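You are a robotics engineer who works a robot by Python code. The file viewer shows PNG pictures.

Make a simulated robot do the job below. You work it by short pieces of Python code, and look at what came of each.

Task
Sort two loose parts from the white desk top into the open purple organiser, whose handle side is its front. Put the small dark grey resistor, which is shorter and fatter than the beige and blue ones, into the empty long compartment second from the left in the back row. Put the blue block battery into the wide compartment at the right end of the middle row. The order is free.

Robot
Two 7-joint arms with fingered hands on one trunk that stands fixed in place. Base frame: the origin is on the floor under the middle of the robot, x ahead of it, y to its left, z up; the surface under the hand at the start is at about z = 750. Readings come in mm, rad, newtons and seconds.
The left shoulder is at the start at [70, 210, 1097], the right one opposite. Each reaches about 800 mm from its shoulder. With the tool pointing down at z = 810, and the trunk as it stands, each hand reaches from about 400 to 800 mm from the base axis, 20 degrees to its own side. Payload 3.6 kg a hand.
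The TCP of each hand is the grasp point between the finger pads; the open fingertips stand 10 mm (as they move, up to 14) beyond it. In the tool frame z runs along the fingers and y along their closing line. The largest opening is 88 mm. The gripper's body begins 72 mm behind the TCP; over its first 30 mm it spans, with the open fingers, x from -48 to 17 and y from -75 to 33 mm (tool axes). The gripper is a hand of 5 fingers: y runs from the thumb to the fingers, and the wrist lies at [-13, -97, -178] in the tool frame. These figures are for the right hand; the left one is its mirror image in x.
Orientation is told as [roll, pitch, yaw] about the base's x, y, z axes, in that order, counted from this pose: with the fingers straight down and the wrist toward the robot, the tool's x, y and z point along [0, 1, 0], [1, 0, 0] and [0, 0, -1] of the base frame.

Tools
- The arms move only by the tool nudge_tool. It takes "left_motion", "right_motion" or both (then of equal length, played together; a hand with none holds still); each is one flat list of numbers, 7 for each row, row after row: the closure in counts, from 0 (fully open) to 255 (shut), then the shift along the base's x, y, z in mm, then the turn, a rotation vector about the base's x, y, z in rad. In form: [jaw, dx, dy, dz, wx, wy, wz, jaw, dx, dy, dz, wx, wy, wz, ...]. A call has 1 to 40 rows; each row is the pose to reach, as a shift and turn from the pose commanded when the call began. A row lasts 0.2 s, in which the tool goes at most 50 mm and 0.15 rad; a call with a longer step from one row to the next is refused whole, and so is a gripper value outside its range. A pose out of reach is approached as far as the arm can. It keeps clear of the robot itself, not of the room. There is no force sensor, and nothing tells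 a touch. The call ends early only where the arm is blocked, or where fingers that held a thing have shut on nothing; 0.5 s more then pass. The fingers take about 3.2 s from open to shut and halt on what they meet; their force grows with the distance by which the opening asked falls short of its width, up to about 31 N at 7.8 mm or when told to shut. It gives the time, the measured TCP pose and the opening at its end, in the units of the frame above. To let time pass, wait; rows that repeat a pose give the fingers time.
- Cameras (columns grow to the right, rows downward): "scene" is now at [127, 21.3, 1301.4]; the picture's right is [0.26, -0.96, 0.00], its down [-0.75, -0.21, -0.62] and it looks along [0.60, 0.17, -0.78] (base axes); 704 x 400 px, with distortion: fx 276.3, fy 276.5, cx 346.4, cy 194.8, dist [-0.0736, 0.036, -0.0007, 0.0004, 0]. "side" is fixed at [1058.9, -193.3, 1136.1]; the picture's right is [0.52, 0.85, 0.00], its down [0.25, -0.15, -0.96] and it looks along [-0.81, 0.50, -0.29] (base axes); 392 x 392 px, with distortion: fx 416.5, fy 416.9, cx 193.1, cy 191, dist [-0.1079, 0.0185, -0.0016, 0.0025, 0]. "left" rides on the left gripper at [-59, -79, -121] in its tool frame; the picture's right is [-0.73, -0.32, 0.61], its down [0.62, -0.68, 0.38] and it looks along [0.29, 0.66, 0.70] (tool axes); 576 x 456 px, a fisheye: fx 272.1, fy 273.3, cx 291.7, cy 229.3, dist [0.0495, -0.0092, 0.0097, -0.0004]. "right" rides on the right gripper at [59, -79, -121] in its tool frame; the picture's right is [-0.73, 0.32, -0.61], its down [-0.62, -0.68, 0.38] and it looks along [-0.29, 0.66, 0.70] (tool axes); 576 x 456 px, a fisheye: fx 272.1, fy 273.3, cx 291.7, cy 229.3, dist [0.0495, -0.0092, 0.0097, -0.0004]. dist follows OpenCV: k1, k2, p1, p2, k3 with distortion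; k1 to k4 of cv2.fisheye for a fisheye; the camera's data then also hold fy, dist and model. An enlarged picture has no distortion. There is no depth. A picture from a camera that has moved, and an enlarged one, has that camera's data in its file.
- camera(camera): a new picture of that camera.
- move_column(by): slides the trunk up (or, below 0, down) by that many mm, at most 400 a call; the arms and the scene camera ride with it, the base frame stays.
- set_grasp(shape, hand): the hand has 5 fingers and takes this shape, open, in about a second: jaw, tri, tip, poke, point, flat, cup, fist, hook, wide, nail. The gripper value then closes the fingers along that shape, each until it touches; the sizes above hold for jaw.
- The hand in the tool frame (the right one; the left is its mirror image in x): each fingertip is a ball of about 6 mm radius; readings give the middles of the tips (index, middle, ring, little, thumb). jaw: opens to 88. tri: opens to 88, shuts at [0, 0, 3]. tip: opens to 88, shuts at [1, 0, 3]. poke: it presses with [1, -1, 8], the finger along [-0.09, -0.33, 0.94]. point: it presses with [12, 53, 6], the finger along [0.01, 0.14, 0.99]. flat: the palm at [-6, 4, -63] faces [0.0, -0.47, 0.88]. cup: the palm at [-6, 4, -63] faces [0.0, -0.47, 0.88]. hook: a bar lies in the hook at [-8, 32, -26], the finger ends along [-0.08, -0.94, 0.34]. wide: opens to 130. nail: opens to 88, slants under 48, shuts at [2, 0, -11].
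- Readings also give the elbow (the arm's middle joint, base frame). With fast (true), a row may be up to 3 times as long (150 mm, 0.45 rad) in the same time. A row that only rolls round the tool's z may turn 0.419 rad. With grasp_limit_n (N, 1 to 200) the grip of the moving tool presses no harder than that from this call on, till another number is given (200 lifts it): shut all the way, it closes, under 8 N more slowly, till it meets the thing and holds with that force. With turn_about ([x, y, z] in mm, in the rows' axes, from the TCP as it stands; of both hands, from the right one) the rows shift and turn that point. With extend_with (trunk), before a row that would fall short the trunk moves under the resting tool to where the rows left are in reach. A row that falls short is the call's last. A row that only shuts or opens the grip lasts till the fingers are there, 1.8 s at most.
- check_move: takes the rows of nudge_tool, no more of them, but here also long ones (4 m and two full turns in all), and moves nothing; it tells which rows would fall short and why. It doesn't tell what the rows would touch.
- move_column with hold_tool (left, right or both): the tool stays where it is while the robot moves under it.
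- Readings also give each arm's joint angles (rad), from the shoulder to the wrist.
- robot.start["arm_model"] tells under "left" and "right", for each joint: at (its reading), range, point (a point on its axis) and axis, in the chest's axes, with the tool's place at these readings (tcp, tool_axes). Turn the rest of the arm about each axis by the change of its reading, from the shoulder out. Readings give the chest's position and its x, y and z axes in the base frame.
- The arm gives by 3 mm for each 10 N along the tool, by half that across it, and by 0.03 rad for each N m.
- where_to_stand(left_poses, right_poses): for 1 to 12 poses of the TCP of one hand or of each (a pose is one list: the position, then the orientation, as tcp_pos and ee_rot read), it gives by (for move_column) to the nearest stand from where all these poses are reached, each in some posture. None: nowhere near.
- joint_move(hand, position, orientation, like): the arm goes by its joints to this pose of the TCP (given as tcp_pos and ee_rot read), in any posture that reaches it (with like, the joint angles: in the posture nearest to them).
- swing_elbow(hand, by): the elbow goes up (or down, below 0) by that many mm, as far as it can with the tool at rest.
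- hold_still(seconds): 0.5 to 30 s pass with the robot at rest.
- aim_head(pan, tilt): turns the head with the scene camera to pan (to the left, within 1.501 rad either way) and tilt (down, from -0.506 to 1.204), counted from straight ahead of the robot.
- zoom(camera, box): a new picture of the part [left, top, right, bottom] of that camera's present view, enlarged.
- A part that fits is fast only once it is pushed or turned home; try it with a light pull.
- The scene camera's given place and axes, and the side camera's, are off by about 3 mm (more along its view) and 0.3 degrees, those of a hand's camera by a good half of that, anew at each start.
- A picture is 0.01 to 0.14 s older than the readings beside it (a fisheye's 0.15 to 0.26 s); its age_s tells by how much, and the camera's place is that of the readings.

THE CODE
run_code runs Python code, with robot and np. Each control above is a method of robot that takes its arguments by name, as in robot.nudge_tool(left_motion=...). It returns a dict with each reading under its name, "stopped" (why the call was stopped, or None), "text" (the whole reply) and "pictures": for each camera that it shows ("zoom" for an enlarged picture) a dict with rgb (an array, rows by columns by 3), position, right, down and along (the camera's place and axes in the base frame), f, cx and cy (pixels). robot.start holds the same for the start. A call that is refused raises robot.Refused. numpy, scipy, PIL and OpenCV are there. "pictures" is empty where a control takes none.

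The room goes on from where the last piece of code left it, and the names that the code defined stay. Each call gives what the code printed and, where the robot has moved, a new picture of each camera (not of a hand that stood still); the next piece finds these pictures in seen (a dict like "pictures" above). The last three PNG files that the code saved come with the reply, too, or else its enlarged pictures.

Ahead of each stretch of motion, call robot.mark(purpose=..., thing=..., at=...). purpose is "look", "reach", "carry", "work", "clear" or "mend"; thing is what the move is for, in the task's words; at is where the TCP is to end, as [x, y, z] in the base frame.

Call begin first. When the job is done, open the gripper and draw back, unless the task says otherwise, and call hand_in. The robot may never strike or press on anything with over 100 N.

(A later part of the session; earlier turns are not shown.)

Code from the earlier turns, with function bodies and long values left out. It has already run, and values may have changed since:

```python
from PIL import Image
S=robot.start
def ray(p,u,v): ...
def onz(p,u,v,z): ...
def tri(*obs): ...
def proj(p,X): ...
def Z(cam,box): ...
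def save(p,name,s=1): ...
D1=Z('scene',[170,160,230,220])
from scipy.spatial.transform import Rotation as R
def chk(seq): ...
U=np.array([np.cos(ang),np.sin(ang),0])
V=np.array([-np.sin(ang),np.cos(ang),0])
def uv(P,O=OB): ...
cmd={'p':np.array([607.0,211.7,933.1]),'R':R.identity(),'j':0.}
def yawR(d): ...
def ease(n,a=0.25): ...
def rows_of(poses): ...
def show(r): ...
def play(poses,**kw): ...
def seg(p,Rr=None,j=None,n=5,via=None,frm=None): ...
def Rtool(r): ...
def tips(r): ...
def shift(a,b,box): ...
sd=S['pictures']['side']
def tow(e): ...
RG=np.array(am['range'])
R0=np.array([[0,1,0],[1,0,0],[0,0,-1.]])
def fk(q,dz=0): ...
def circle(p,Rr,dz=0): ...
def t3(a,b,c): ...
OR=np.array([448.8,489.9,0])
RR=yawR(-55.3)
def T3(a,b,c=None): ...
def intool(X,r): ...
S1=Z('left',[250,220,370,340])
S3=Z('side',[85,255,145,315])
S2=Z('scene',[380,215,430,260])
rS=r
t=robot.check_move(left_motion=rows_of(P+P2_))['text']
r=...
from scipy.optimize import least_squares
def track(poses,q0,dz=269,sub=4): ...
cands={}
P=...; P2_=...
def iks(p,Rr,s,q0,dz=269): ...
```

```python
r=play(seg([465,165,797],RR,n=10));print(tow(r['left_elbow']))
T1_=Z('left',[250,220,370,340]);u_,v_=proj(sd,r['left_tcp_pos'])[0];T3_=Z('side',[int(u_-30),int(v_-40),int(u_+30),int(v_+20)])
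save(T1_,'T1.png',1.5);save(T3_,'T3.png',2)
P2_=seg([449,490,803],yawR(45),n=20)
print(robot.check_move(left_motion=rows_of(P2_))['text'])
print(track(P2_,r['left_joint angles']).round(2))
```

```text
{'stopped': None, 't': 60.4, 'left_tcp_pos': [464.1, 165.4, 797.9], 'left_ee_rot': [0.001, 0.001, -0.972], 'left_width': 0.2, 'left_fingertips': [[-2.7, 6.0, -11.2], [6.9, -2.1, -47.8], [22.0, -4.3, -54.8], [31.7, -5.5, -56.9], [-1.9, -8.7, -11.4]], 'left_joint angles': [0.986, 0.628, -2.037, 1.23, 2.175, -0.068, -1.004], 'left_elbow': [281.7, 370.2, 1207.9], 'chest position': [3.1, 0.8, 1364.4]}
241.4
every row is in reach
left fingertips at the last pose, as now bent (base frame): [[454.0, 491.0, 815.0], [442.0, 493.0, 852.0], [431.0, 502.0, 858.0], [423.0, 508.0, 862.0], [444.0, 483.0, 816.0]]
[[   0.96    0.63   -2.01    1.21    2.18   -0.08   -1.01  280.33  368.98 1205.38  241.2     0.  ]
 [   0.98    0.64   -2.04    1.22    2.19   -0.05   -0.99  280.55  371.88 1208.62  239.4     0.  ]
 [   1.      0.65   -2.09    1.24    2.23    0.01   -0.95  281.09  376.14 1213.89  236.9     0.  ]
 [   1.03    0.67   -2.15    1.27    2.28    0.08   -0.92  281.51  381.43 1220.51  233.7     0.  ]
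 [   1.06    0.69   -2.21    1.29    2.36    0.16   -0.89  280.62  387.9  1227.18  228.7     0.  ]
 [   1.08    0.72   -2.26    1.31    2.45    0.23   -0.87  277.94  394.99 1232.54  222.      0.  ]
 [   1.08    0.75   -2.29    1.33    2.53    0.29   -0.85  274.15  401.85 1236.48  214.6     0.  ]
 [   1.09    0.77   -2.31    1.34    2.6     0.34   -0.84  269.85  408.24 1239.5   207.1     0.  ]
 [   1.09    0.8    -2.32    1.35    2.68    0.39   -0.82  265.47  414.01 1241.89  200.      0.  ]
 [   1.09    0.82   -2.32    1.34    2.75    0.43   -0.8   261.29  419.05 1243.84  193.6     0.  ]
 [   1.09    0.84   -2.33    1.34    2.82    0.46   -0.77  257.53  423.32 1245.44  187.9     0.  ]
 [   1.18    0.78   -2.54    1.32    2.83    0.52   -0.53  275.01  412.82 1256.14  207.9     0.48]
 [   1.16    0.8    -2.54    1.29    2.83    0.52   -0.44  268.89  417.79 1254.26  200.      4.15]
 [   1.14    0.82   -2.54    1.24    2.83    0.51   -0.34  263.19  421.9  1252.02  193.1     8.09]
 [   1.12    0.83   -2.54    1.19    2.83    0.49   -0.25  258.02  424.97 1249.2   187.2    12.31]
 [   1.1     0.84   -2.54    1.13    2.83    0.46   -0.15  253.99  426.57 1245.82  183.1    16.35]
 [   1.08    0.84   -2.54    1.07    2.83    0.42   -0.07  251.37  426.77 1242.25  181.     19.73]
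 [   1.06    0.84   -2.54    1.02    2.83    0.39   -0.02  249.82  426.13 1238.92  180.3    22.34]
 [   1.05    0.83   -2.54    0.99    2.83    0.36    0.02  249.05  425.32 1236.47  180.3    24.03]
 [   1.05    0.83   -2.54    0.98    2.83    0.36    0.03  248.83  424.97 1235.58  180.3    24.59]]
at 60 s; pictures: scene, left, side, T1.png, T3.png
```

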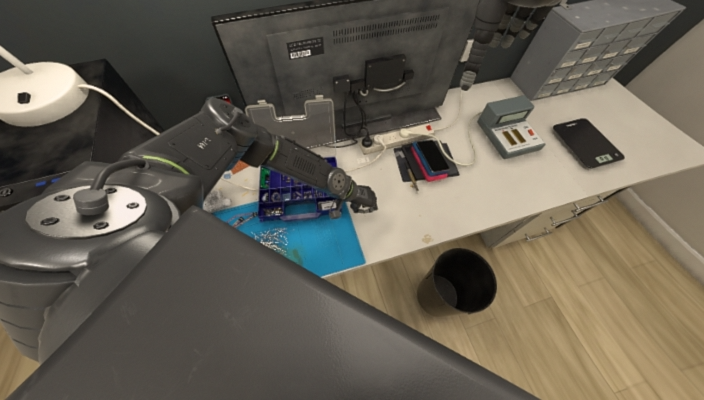

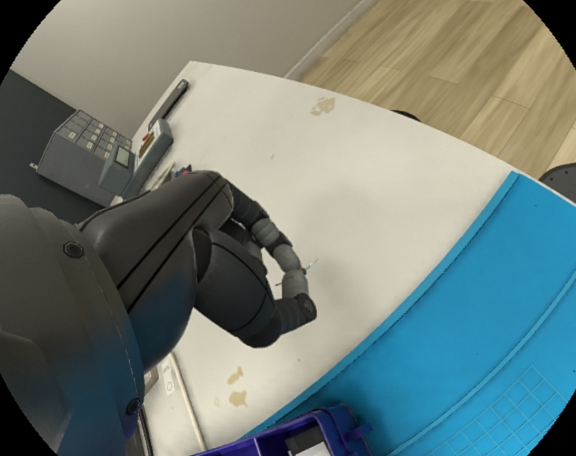

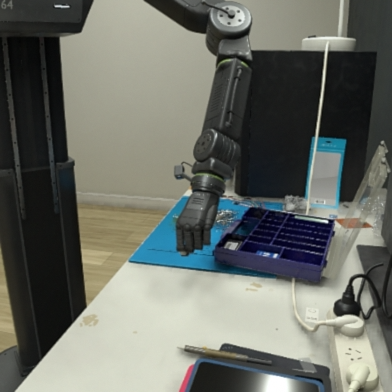

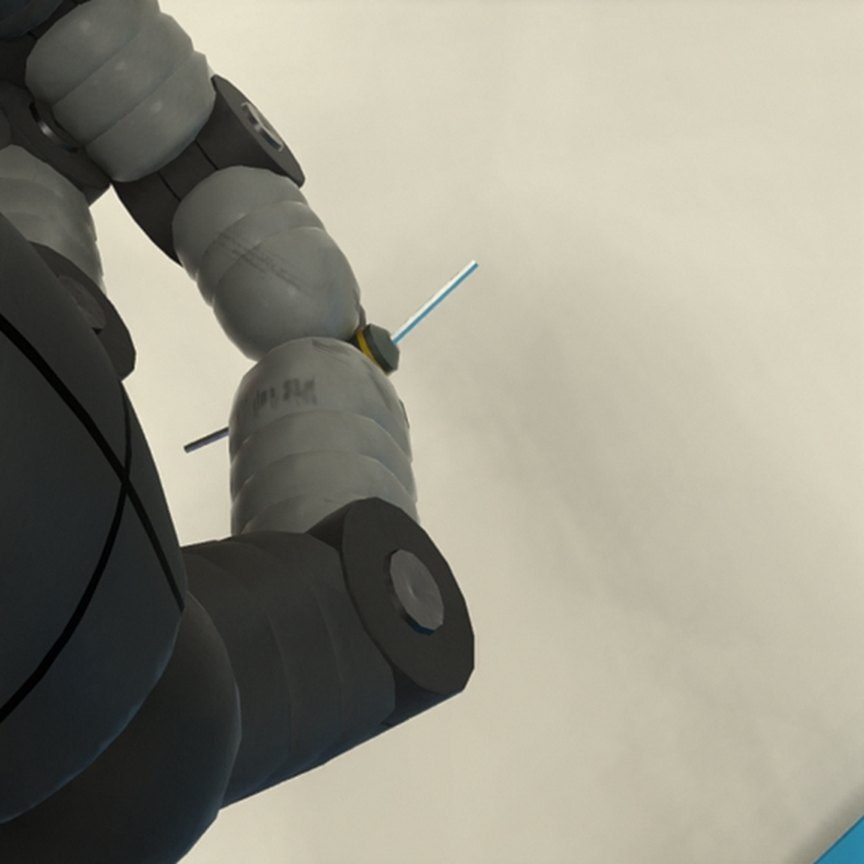

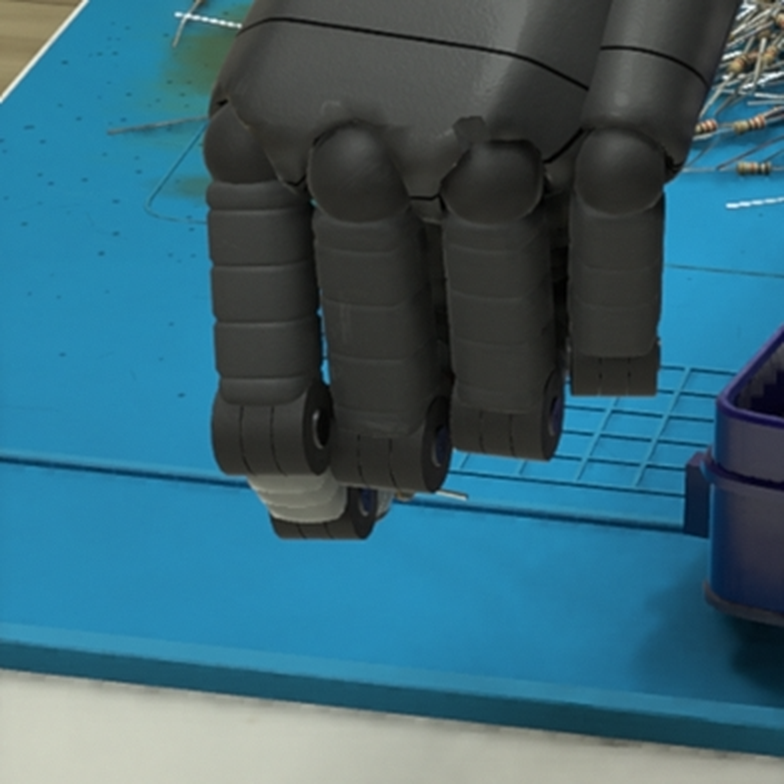

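```python
RP=yawR(43)
def tcp_for(u,v,z,Rr): 
    o=Rr.as_matrix()@R0@np.array([-3.0,0,0]);p=OR+u*U+v*V-o;p[2]=z;return p
ph=tcp_for(-3,0,801,RP);print(ph)
P2_=seg(ph,RP,n=20,via=[[460,280,812]])
q5,_=iks(cmd['p'],RR,6,np.array([0.6,0.8,-1,1.2,1.5,-0.7,-0.5]))
tr=track(P2_,q5);print(tr.round(2)[::2])
if tr[:,-1].max()<1 and tr[:,-2].min()>80:
    robot.mark(purpose='carry',thing='small dark grey resistor',at=[float(ph[0]),float(ph[1]),780])
    r=robot.swing_elbow(hand='left',by=-35);show(r)
    t=robot.check_move(left_motion=rows_of(P2_))['text'];print(t)
    if t.startswith('every row') and not r['stopped']:
        r=play(P2_);print(tow(r['left_elbow']),[uv(x,OR) for x in tips(r)])
        V1=Z('left',[210,170,430,390]);u_,v_=proj(sd,r['left_tcp_pos'])[0];V3=Z('side',[int(u_-35),int(v_-40),int(u_+35),int(v_+30)]);V2=Z('scene',[245,140,315,210])
        save(V1,'V1.png',1.5);save(V3,'V3.png',2);save(V2,'V2.png')
```

```text
[444.29055729 490.3819204  801.        ]
[[   0.74    0.67   -1.6     1.21    1.57   -0.26   -0.67  245.11  377.48 1174.79  209.3     0.  ]
 [   0.74    0.71   -1.6     1.25    1.35   -0.23   -0.38  239.28  386.66 1177.87  198.8     0.01]
 [   0.57    0.76   -1.35    1.31    0.93   -0.29    0.01  205.69  400.5  1164.74  164.6     0.  ]
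 [   0.37    0.78   -1.07    1.37    0.63   -0.38    0.31  168.77  408.43 1151.47  131.8     0.  ]
 [   0.22    0.78   -0.85    1.4     0.43   -0.46    0.53  140.37  410.78 1142.73  109.1     0.  ]
 [   0.12    0.77   -0.68    1.4     0.3    -0.53    0.72  120.05  410.07 1136.75   94.5     0.  ]
 [   0.05    0.75   -0.54    1.37    0.21   -0.59    0.87  107.93  407.75 1132.49   87.      0.  ]
 [   0.03    0.73   -0.43    1.3     0.16   -0.65    1.    104.62  404.68 1129.42   86.6     0.  ]
 [   0.05    0.71   -0.36    1.21    0.14   -0.68    1.08  109.12  401.93 1127.85   91.8     0.  ]
 [   0.07    0.7    -0.33    1.15    0.13   -0.69    1.12  114.13  400.41 1127.49   96.5     0.  ]]
{'stopped': None, 't': 61.7, 'left_tcp_pos': [464.3, 165.3, 797.9], 'left_ee_rot': [0.0, 0.001, -0.972], 'left_width': 0.2, 'left_fingertips': [[-2.7, 6.0, -11.2], [6.9, -2.1, -47.8], [22.0, -4.3, -54.8], [31.7, -5.5, -56.9], [-1.9, -8.7, -11.4]], 'left_joint angles': [0.764, 0.675, -1.63, 1.229, 1.566, -0.257, -0.654], 'left_elbow': [248.7, 378.8, 1178.0], 'chest position': [2.9, 0.8, 1364.4]}
every row is in reach
left fingertips at the last pose, as now bent (base frame): [[450.0, 491.0, 813.0], [438.0, 494.0, 850.0], [427.0, 503.0, 856.0], [419.0, 509.0, 860.0], [440.0, 483.0, 814.0]]
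{'stopped': None, 't': 66.4, 'left_tcp_pos': [444.3, 488.7, 800.2], 'left_ee_rot': [0.006, -0.002, 0.746], 'left_width': 0.2, 'left_fingertips': [[-2.7, 6.0, -11.2], [6.9, -2.1, -47.8], [22.0, -4.3, -54.8], [31.7, -5.5, -56.9], [-1.9, -8.7, -11.4]], 'left_joint angles': [0.07, 0.719, -0.363, 1.157, 0.126, -0.703, 1.161], 'left_elbow': [111.7, 404.9, 1131.4], 'chest position': [3.2, 2.5, 1366.5]}
91.7 [array([  1.9,  -0.3, 811.4]), array([ -7.5,   7.8, 848. ]), array([-11.7,  22.4, 855.1]), array([-14.3,  31.9, 857.3]), array([-12.7,  -1.6, 811.6])]
at 66 s; pictures: scene, left, side, V1.png, V3.png, V2.png
```

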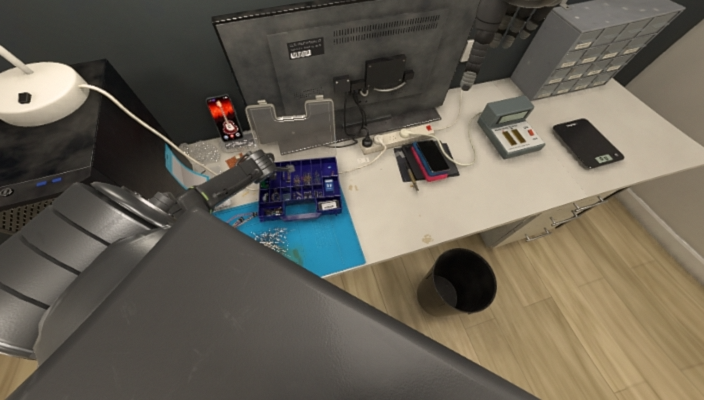

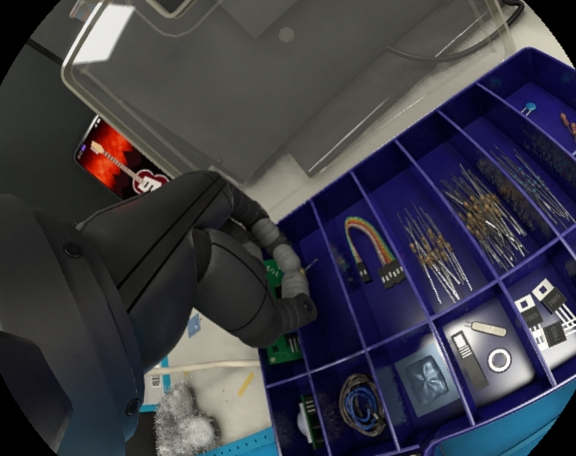

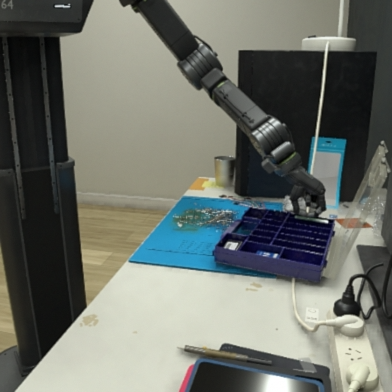

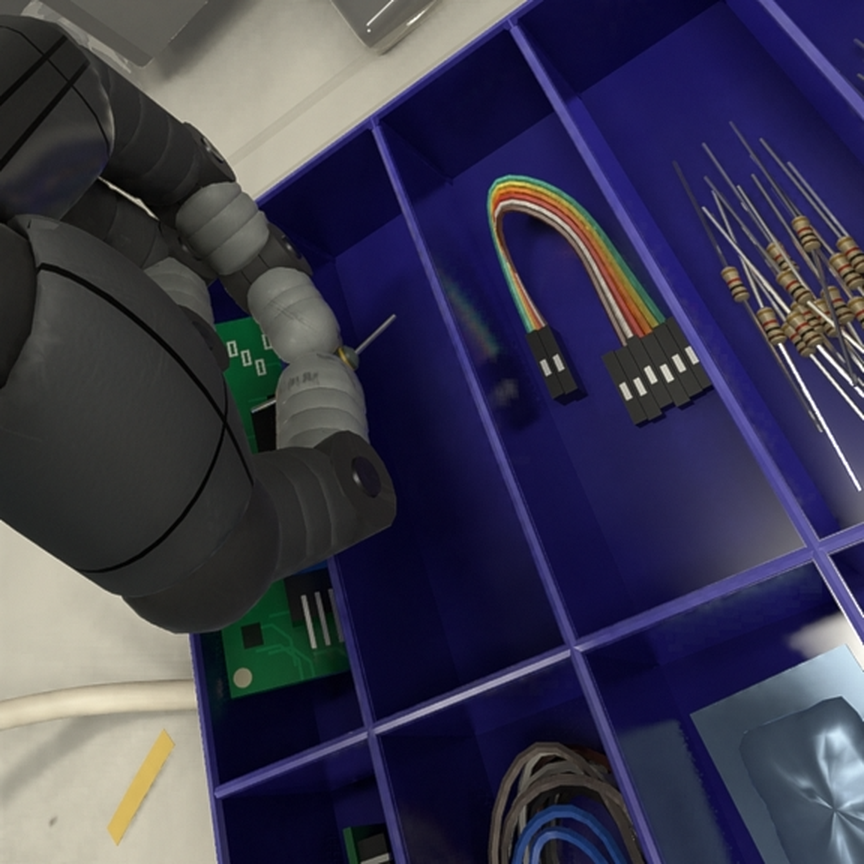

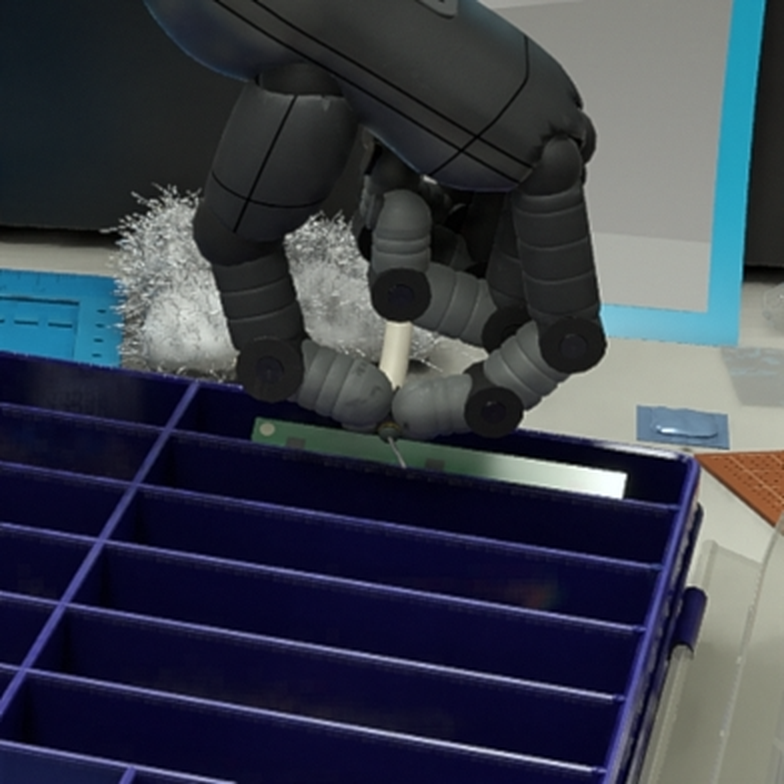

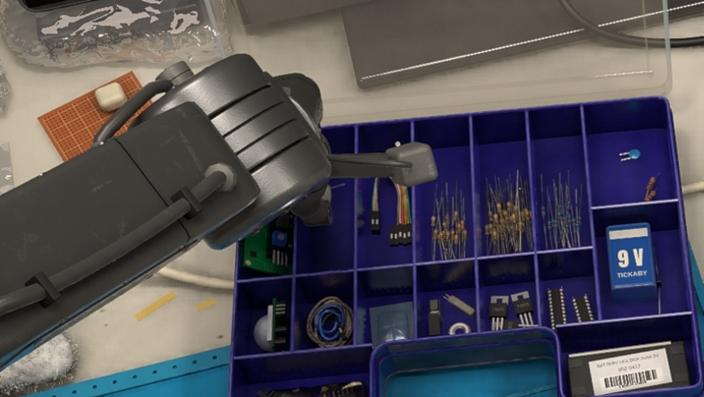

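```python
rV=r
def VV(a,b,*more): return tri((V1,a[0]/1.5,a[1]/1.5),(V3,b[0]/2,b[1]/2),*more)
for nm,t in [('FR',VV((574,647),(138,486),(D1,392,262))),('FL',VV((371,730),(171,430),(D1,288,289))),('BR',VV((374,121),(662,567),(D1,385,66))),('lead-',VV((395,316),(405,467))),('end-',VV((356,353),(389,433))),('thumbIP cap',VV((366,477),(268,376))),('DIP cap',VV((289,249),(492,412))),('PIP cap',VV((212,150),(570,345)))]:
    print(nm,t,uv(t[0],OR),intool(t[0],r))
for q in [(574,647),(371,730),(374,121),(331,562)]: print(uv(onz(V1,q[0]/1.5,q[1]/1.5,792),OR))
def onx(p,u,v,x):
    o,d=ray(p,u,v);o=Rtool(r).T@(o-r['left_tcp_pos']);d=Rtool(r).T@d;X=o+d*(x-o[0])/d[0];return X.round(1),uv(Rtool(r)@X+r['left_tcp_pos'],OR)
print('lead+',onx(V1,252/1.5,410/1.5,11.3));print('midPIP',onx(V3,255,166,0))
# knuckles from the earlier side picture
def ony(p,u,v,y,r):
    o,d=ray(p,u,v);o=Rtool(r).T@(o-r['left_tcp_pos']);d=Rtool(r).T@d;return (o+d*(y-o[1])/d[1]).round(1)
for nm,q,y in [('idxPIP',(240,391),40),('midPIP',(374,411),26),('ringPIP',(497,377),25),('DIP',(316,460),22)]: print(nm,ony(S3,q[0]/2,q[1]/2,y,rS))
print('pcb',VV((232,697),(252,442)))
```

```text
FR (array([416.7, 445.9, 791.6]), [0.8, 1.3, 0.6]) [-51.5 -17.8 791.6] [-12.8 -49.3   8.4]
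FL (array([396.2, 474.7, 791.6]), [0.8, 1.1, 0.6]) [-51.9  17.5 791.6] [ 22.3 -44.8   8.6]
BR (array([502. , 505.3, 791.1]), [0.7, 1.3, 0.7]) [ 52.5 -17.7 791.1] [-27.   53.6   9. ]
lead- (array([457.6, 479. , 802.8]), [1.3, 1.3]) [  1.  -14.  802.8] [-16.1   3.2  -2.7]
end- (array([449.9, 481.9, 807.1]), [1.1, 1.1]) [ -3.7  -7.2 807.1] [-8.8 -0.5 -7. ]
thumbIP cap (array([430.8, 466.8, 816.6]), [1.7, 1.7]) [-28.   -8.7 816.6] [ -6.8 -24.7 -16.5]
DIP cap (array([464.6, 495.3, 814.1]), [1.5, 1.5]) [ 16.1  -4.6 814.1] [ -8.8  19.4 -13.9]
PIP cap (array([475.9, 502.8, 830.6]), [1.4, 1.4]) [ 29.6  -4.9 830.6] [-10.9  32.8 -30.4]
[-50.7 -17.9 792. ]
[-51.2  17.3 792. ]
[ 52.5 -17.7 792. ]
[-25.7  17.4 792. ]
lead+ (array([ 11.3,   1.6, -11.3]), array([ -4.3,  12.9, 811.5]))
midPIP (array([  0. ,  20.8, -27.1]), array([ 16.2,   4.3, 827.4]))
idxPIP [  9.5  40.  -35.4]
midPIP [ 19.2  26.  -27.5]
ringPIP [ 37.4  25.  -36. ]
DIP [  6.7  22.  -15.3]
pcb (array([387.8, 510.2, 780. ]), [3.0, 3.0])
at 66 s; pictures: none, as the robot has not moved
```

```python
pl=ph+2*U;pl[2]=777
robot.mark(purpose='carry',thing='small dark grey resistor',at=[float(x) for x in pl])
r=play(seg(pl,n=6));print(tow(r['left_elbow']),[uv(x,OR) for x in tips(r)])
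W1=Z('left',[210,170,430,390]);W3=Z('side',[int(u_-35),int(v_-40),int(u_+35),int(v_+30)])
save(W1,'W1.png',1.5);save(W3,'W3.png',2)
```

```text
{'stopped': None, 't': 68.1, 'left_tcp_pos': [445.2, 492.4, 778.0], 'left_ee_rot': [0.006, -0.001, 0.746], 'left_width': 0.2, 'left_fingertips': [[-2.7, 6.0, -11.2], [6.9, -2.1, -47.8], [22.0, -4.3, -54.8], [31.7, -5.5, -56.9], [-1.9, -8.7, -11.4]], 'left_joint angles': [0.12, 0.665, -0.379, 1.018, 0.094, -0.618, 1.148], 'left_elbow': [126.0, 393.6, 1121.7], 'chest position': [3.2, 2.5, 1366.5]}
109.9 [array([  4.8,   2.2, 789.2]), array([ -4.6,  10.4, 825.8]), array([ -8.8,  25. , 832.9]), array([-11.4,  34.4, 835.1]), array([ -9.9,   1. , 789.4])]
at 68 s; pictures: scene, left, side, W1.png, W3.png
```

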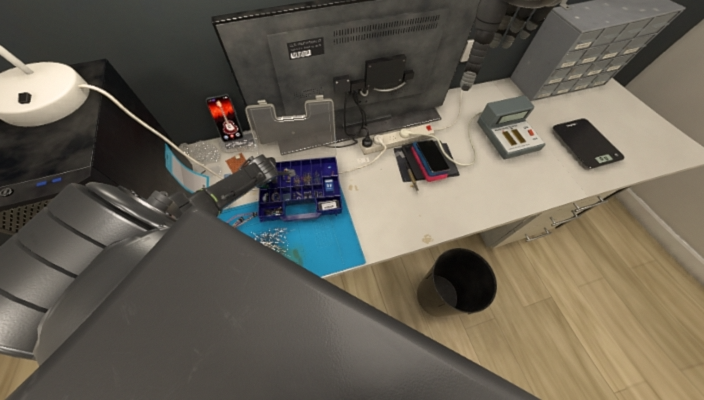

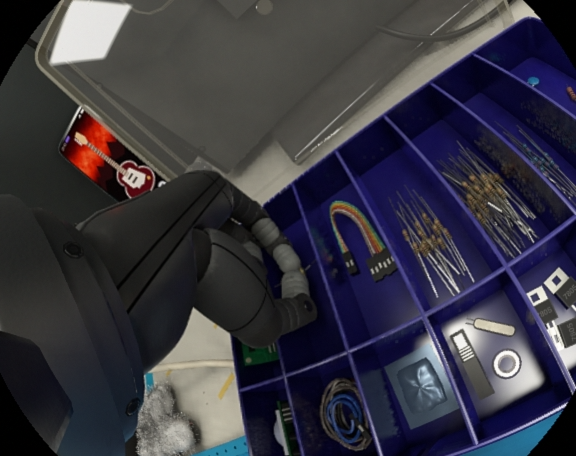

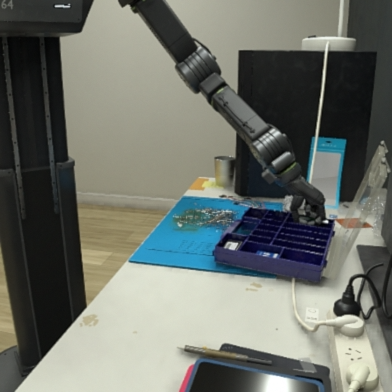

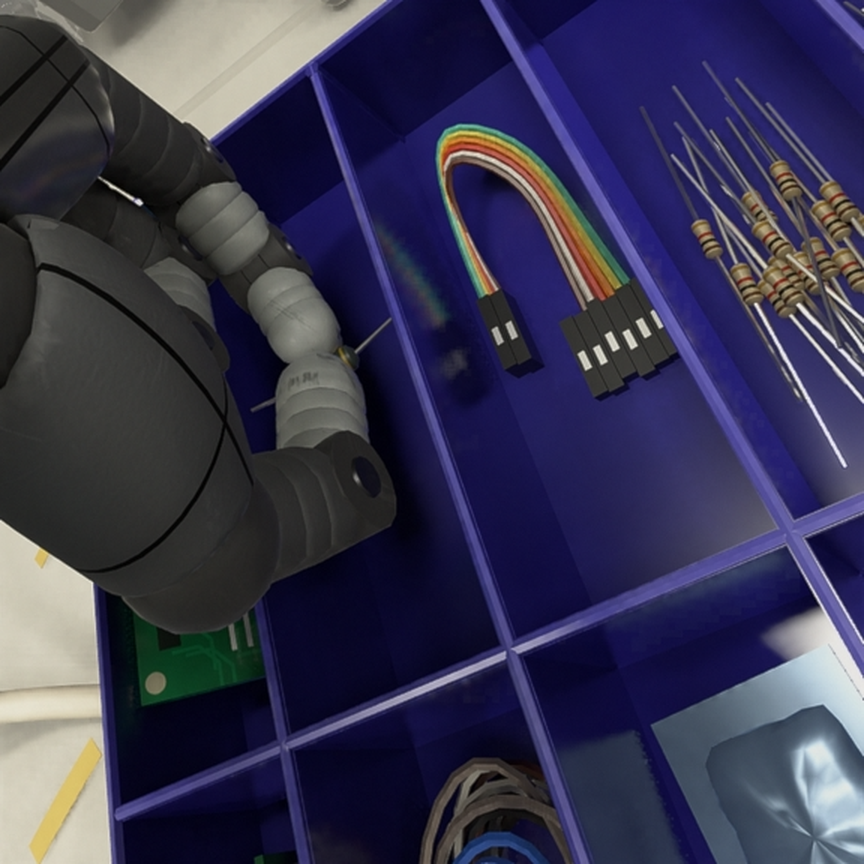

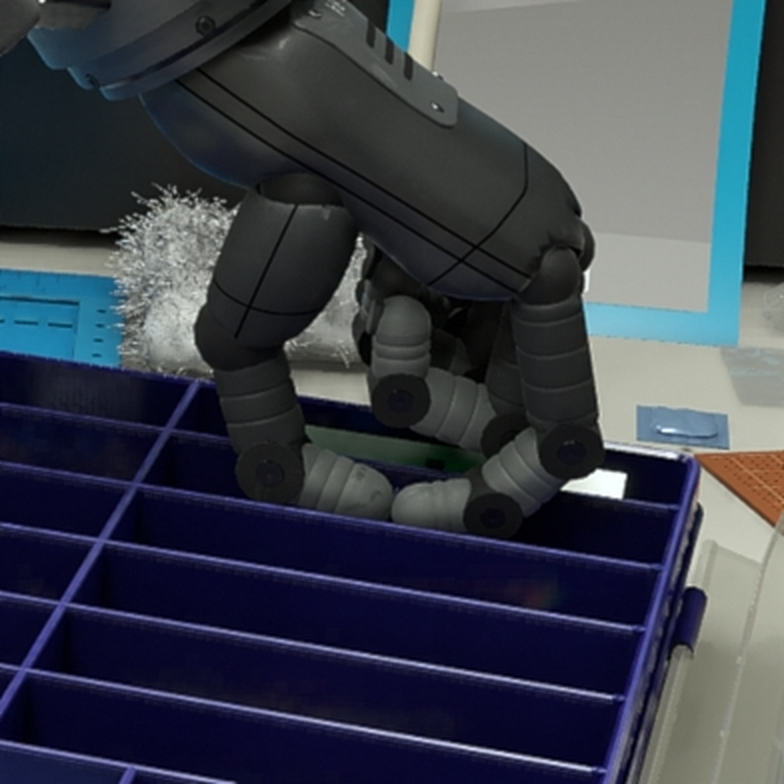

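```python
pe=pl-190*V+5*U;pe[2]=850
robot.mark(purpose='clear',thing='small dark grey resistor',at=[float(x) for x in pe])
r=play([(216,pl,RP)])
X1=Z('left',[210,170,430,390]);save(X1,'X1.png',1.5)
PE=seg(pe,yawR(35),n=11,via=[[pl[0],pl[1],840]])
print(np.array([uv(p,OR) for j,p,_ in PE]).round(0));print([min(tow(circle(p,Rr,269)(s)) for s in range(-90,91,5)) for j,p,Rr in PE])
print(track(PE,r['left_joint angles']).round(2));print(robot.check_move(left_motion=rows_of(PE))['text'])
```

```text
{'stopped': None, 't': 69.6, 'left_tcp_pos': [445.3, 492.9, 778.0], 'left_ee_rot': [0.006, -0.001, 0.746], 'left_width': 14.7, 'left_fingertips': [[-2.3, 13.2, -9.6], [7.6, -2.9, -39.9], [20.6, -6.6, -46.9], [30.4, -6.9, -52.3], [-2.1, -14.4, -12.0]], 'left_joint angles': [0.12, 0.665, -0.379, 1.018, 0.096, -0.618, 1.148], 'left_elbow': [126.8, 390.5, 1124.9], 'chest position': [3.2, 2.5, 1366.5]}
[[  -1.    3.  780.]
 [  -1.    1.  788.]
 [  -1.   -5.  800.]
 [  -1.  -17.  812.]
 [  -0.  -34.  822.]
 [   0.  -57.  831.]
 [   1.  -86.  838.]
 [   2. -120.  844.]
 [   3. -156.  848.]
 [   3. -179.  850.]
 [   4. -187.  850.]]
[107.9, 101.7, 95.2, 93.0, 96.1, 104.8, 119.4, 140.8, 166.3, 184.6, 191.0]
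[[   0.13    0.67   -0.38    1.01    0.11   -0.61    1.14  129.    390.99 1123.34  113.9     0.  ]
 [   0.11    0.69   -0.38    1.06    0.13   -0.64    1.13  124.86  396.   1126.2   107.4     0.  ]
 [   0.1     0.71   -0.38    1.13    0.15   -0.68    1.13  120.93  401.69 1129.86  100.7     0.  ]
 [   0.1     0.72   -0.38    1.19    0.16   -0.72    1.12  120.39  404.46 1132.04   98.5     0.  ]
 [   0.11    0.72   -0.39    1.23    0.15   -0.77    1.11  123.83  403.46 1131.96  101.7     0.  ]
 [   0.14    0.7    -0.4     1.26    0.14   -0.82    1.1   131.38  398.41 1129.67  110.7     0.  ]
 [   0.19    0.66   -0.43    1.27    0.12   -0.87    1.09  143.29  388.9  1125.65  125.9     0.  ]
 [   0.25    0.61   -0.46    1.26    0.09   -0.91    1.09  159.85  374.39 1120.87  147.9     0.  ]
 [   0.31    0.54   -0.49    1.22    0.06   -0.95    1.08  178.69  356.74 1117.23  173.7     0.  ]
 [   0.36    0.5    -0.5     1.18    0.04   -0.96    1.08  191.94  343.73 1115.98  192.3     0.  ]
 [   0.38    0.48   -0.51    1.17    0.03   -0.96    1.08  196.52  339.12 1115.82  198.8     0.  ]]
every row is in reach
left fingertips at the last pose, as now bent (base frame): [[570.0, 344.0, 861.0], [551.0, 343.0, 891.0], [541.0, 352.0, 898.0], [535.0, 359.0, 903.0], [548.0, 328.0, 863.0]]
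at 70 s; pictures: scene, left, side, X1.png
```

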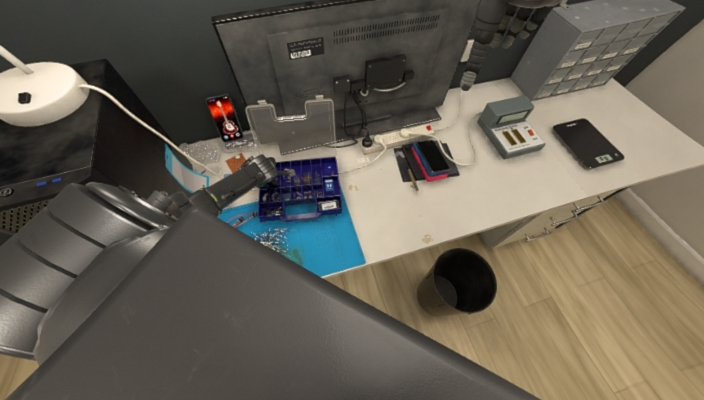

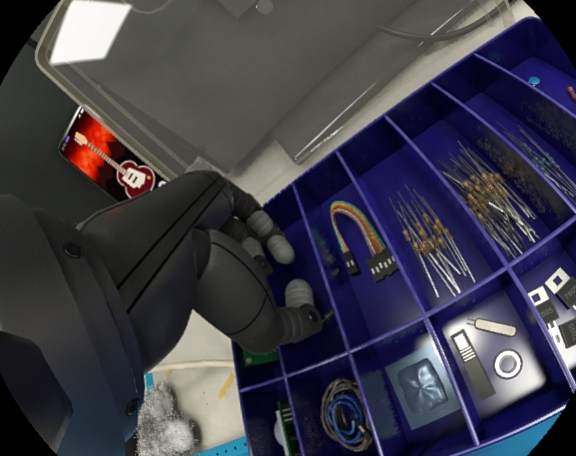

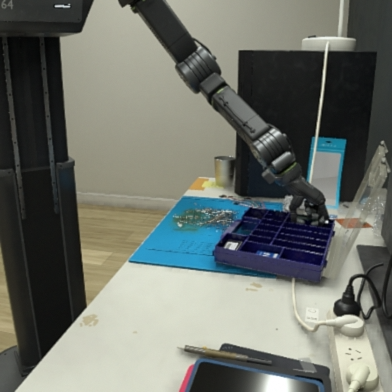

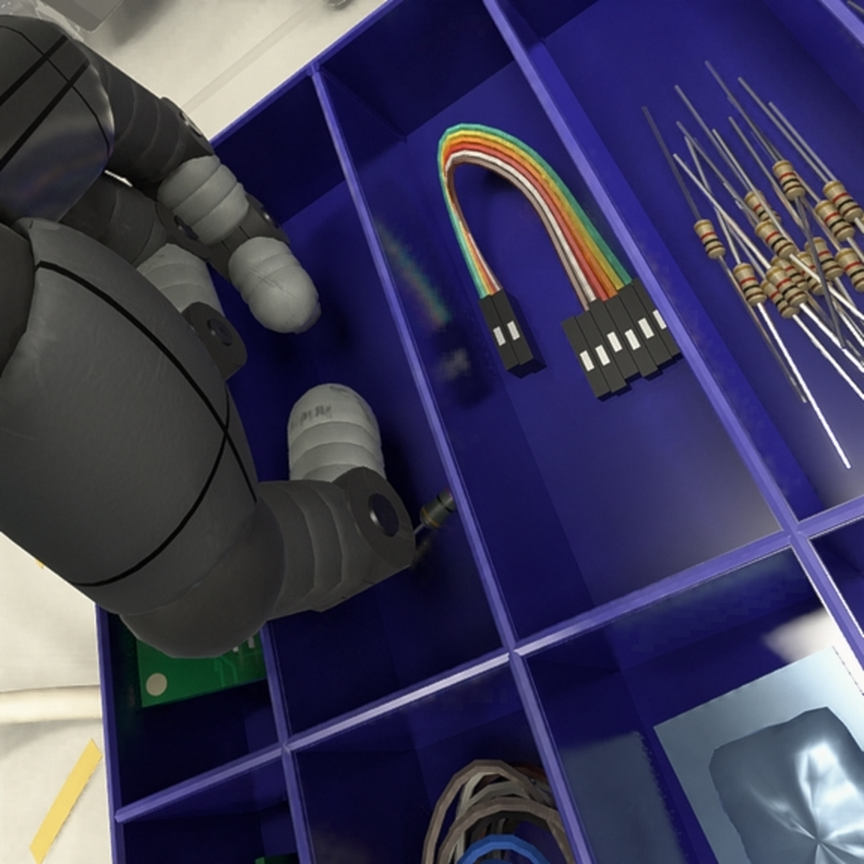

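```python
pe=OR-45*U-235*V;pe[2]=870
robot.mark(purpose='clear',thing='small dark grey resistor',at=[float(x) for x in pe])
PE=seg(pe,yawR(30),n=15,via=[[pl[0],pl[1],825],list(pl[:2]-30*V[:2])+[860]])
out=[];j=216
for _,p,Rr in PE:
    if p[2]>825: j=max(0,j-22)
    out.append((j,p,Rr))
PE=out
print(np.array([np.r_[j,uv(p,OR)] for j,p,_ in PE]).round(0));w=[min(tow(circle(p,Rr,269)(s)) for s in range(-90,91,5)) for j,p,Rr in PE];print(w)
t=robot.check_move(left_motion=rows_of(PE))['text'];print(t)
if min(w)>75 and t.startswith('every row'):
    r=play(PE)
    Y2=Z('scene',[250,148,350,225]);Y1=Z('scene',[255,158,295,198]);save(Y2,'Y2.png',1.5);save(Y1,'Y1.png',1.5)
    Image.fromarray(np.hstack([S['pictures']['side']['rgb'],robot.camera(camera='side')['pictures']['side']['rgb']])).resize((1568,784),Image.LANCZOS).save('cmp.png')
```

```text
[[ 216.   -1.    3.  779.]
 [ 216.   -1.    3.  784.]
 [ 216.   -2.    2.  792.]
 [ 216.   -2.   -1.  803.]
 [ 216.   -2.   -7.  814.]
 [ 216.   -4.  -17.  824.]
 [ 194.   -6.  -30.  834.]
 [ 172.   -8.  -48.  842.]
 [ 150.  -13.  -71.  850.]
 [ 128.  -18. -100.  856.]
 [ 106.  -25. -136.  862.]
 [  84.  -33. -175.  866.]
 [  62.  -39. -207.  868.]
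 [  40.  -44. -228.  870.]
 [  18.  -45. -235.  870.]]
[108.8, 104.3, 97.7, 90.4, 84.8, 81.8, 81.6, 85.0, 92.3, 104.9, 123.8, 148.1, 170.3, 185.7, 191.0]
every row is in reach
left fingertips at the last pose, as now bent (base frame): [[558.0, 276.0, 881.0], [539.0, 276.0, 911.0], [530.0, 286.0, 918.0], [524.0, 294.0, 923.0], [534.0, 262.0, 883.0]]
{'stopped': None, 't': 73.2, 'left_tcp_pos': [545.4, 274.0, 868.6], 'left_ee_rot': [0.006, 0.0, 0.521], 'left_width': 78.0, 'left_fingertips': [[0.2, 45.5, 2.5], [7.6, -2.9, -39.9], [20.6, -6.6, -46.9], [30.4, -6.9, -52.3], [0.2, -47.8, 1.6]], 'left_joint angles': [0.328, 0.468, -0.578, 1.389, -0.012, -1.108, 1.103], 'left_elbow': [182.9, 334.5, 1106.5], 'chest position': [3.4, 0.3, 1365.9]}
at 73 s; pictures: scene, left, side, Y2.png, Y1.png, cmp.png
```

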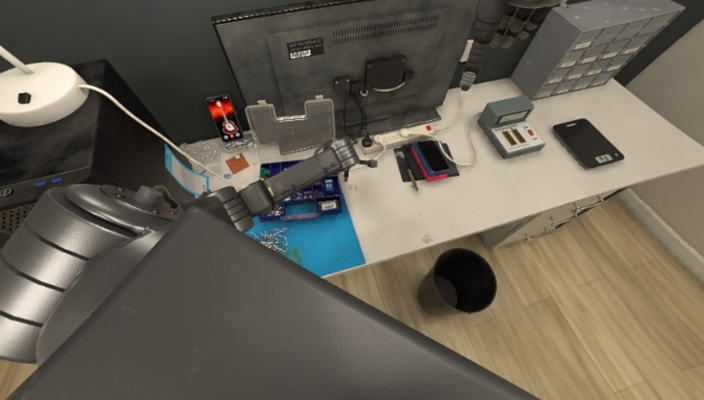

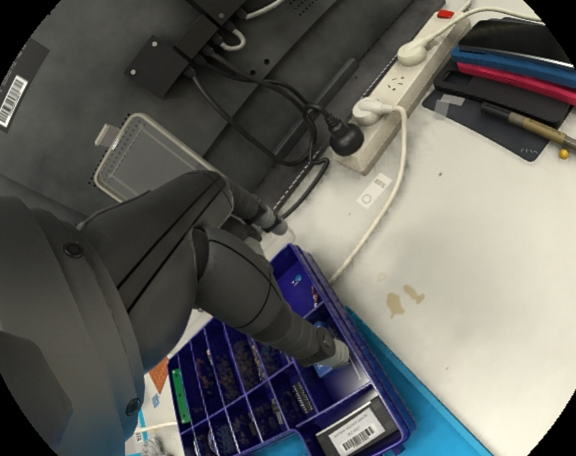

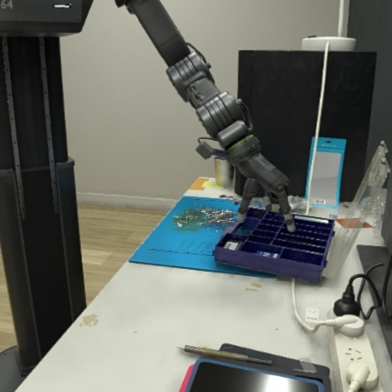

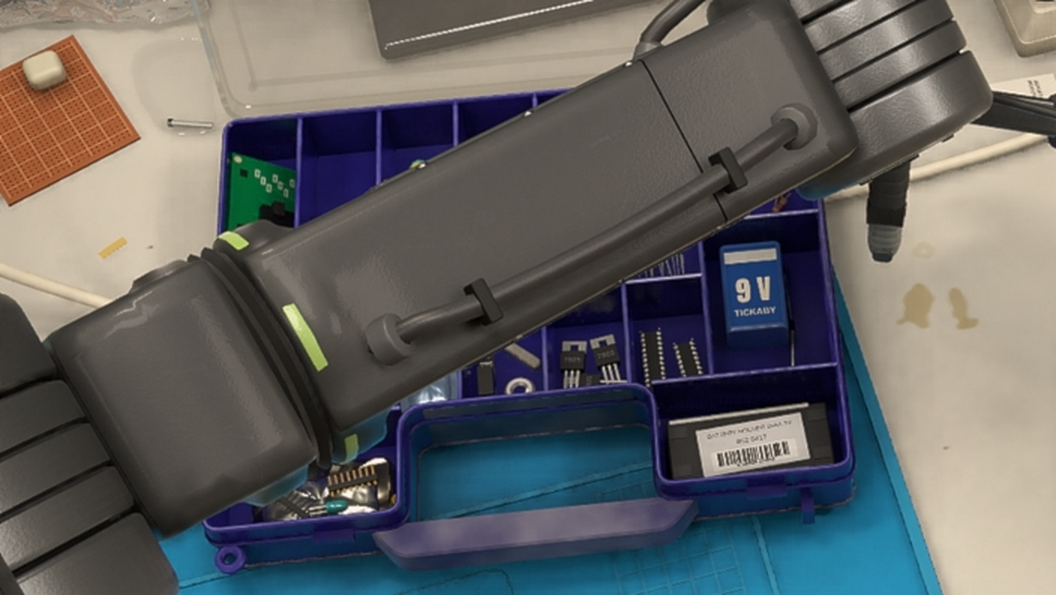

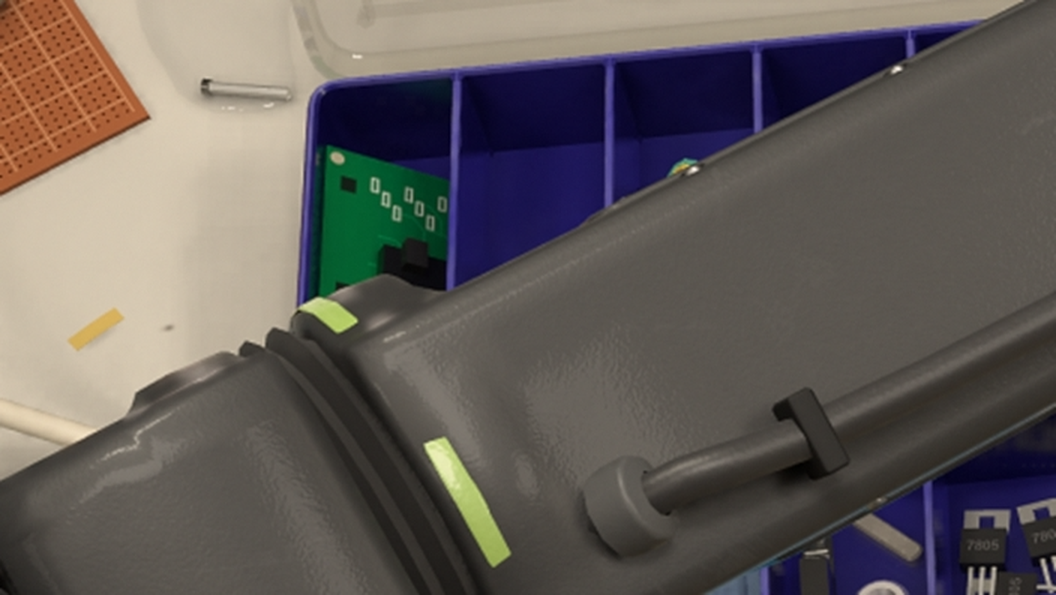

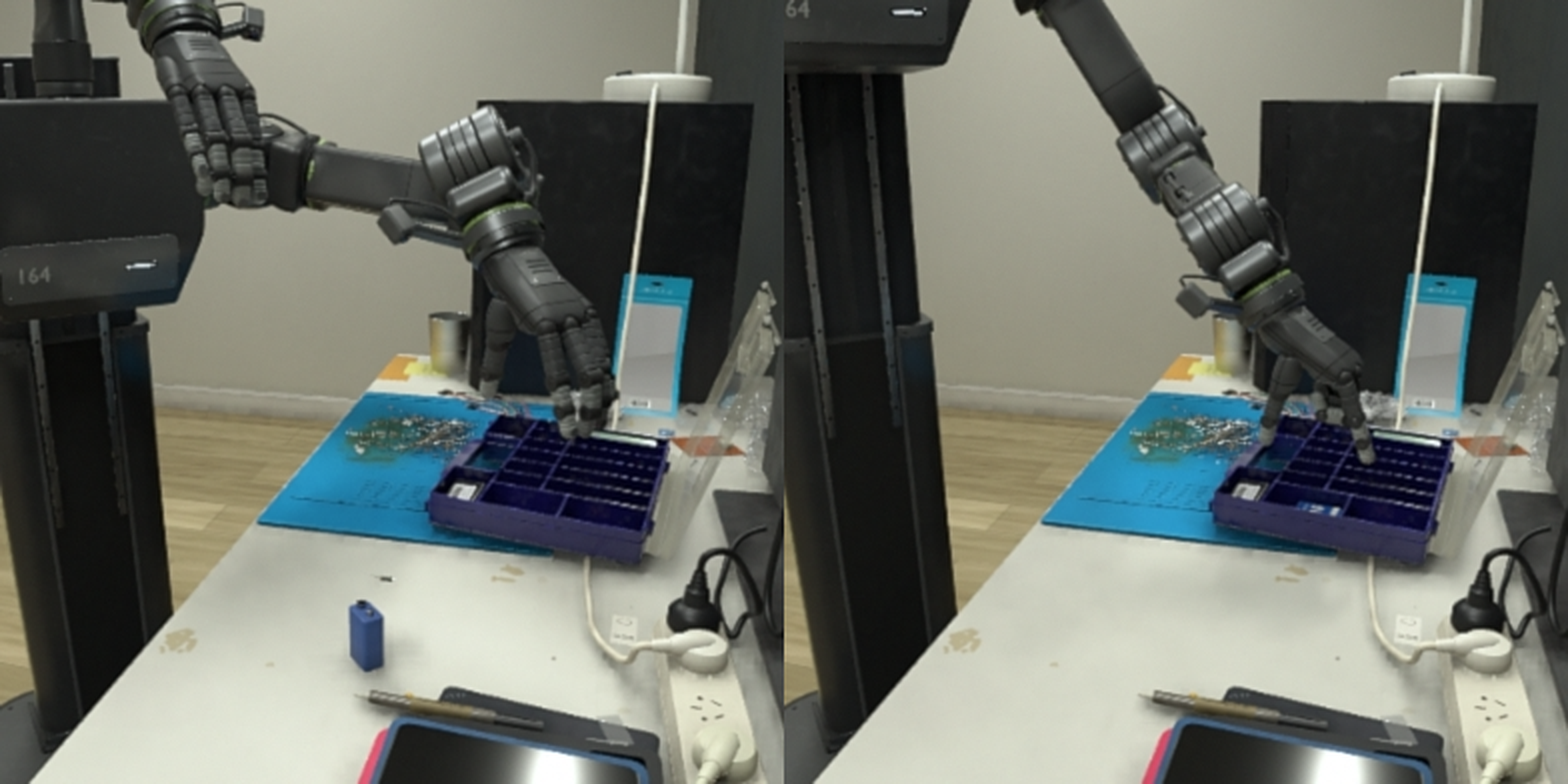

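```python
c=robot.camera(camera='right')['pictures']['right'];g=onz(X1,440/1.5,508/1.5,763.5);print(uv(g,OR),proj(c,g))
save(c,'c.png',1.5)
Y3=Z('right',[0,205,55,270]);save(Y3,'Y3.png',1.5);print(proj(Y3,g)*1.5)
im=Image.fromarray(np.clip(X1['rgb'][280:410,230:360].astype(float)*2.2,0,255).astype(np.uint8)).resize((780,780),Image.LANCZOS);im.save('Xc.png')
```

```text
[-23.8  -1.  763.5] [[  3.54299171 227.20339857]]
[[ 92.53176386 336.04209839]]
at 73 s; pictures: c.png, Y3.png, Xc.png
```

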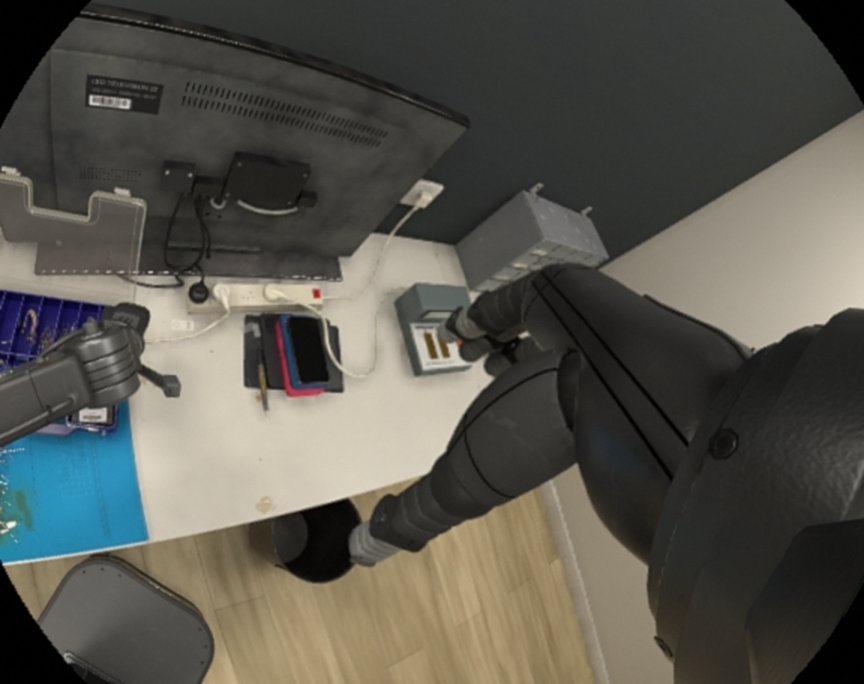

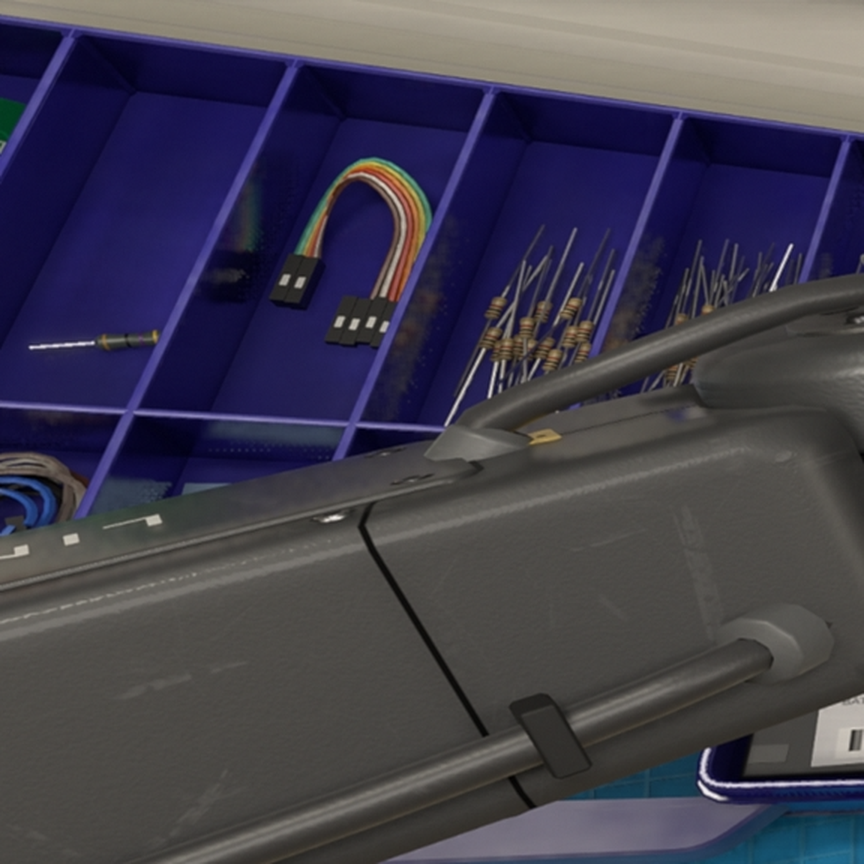

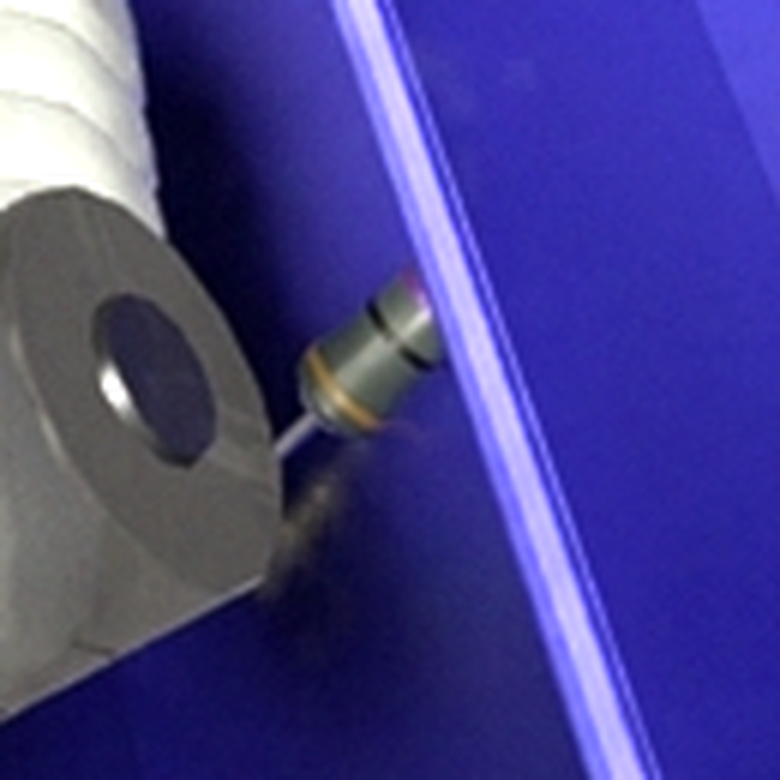

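Request:
hand_in()

```text
Handed in.
```

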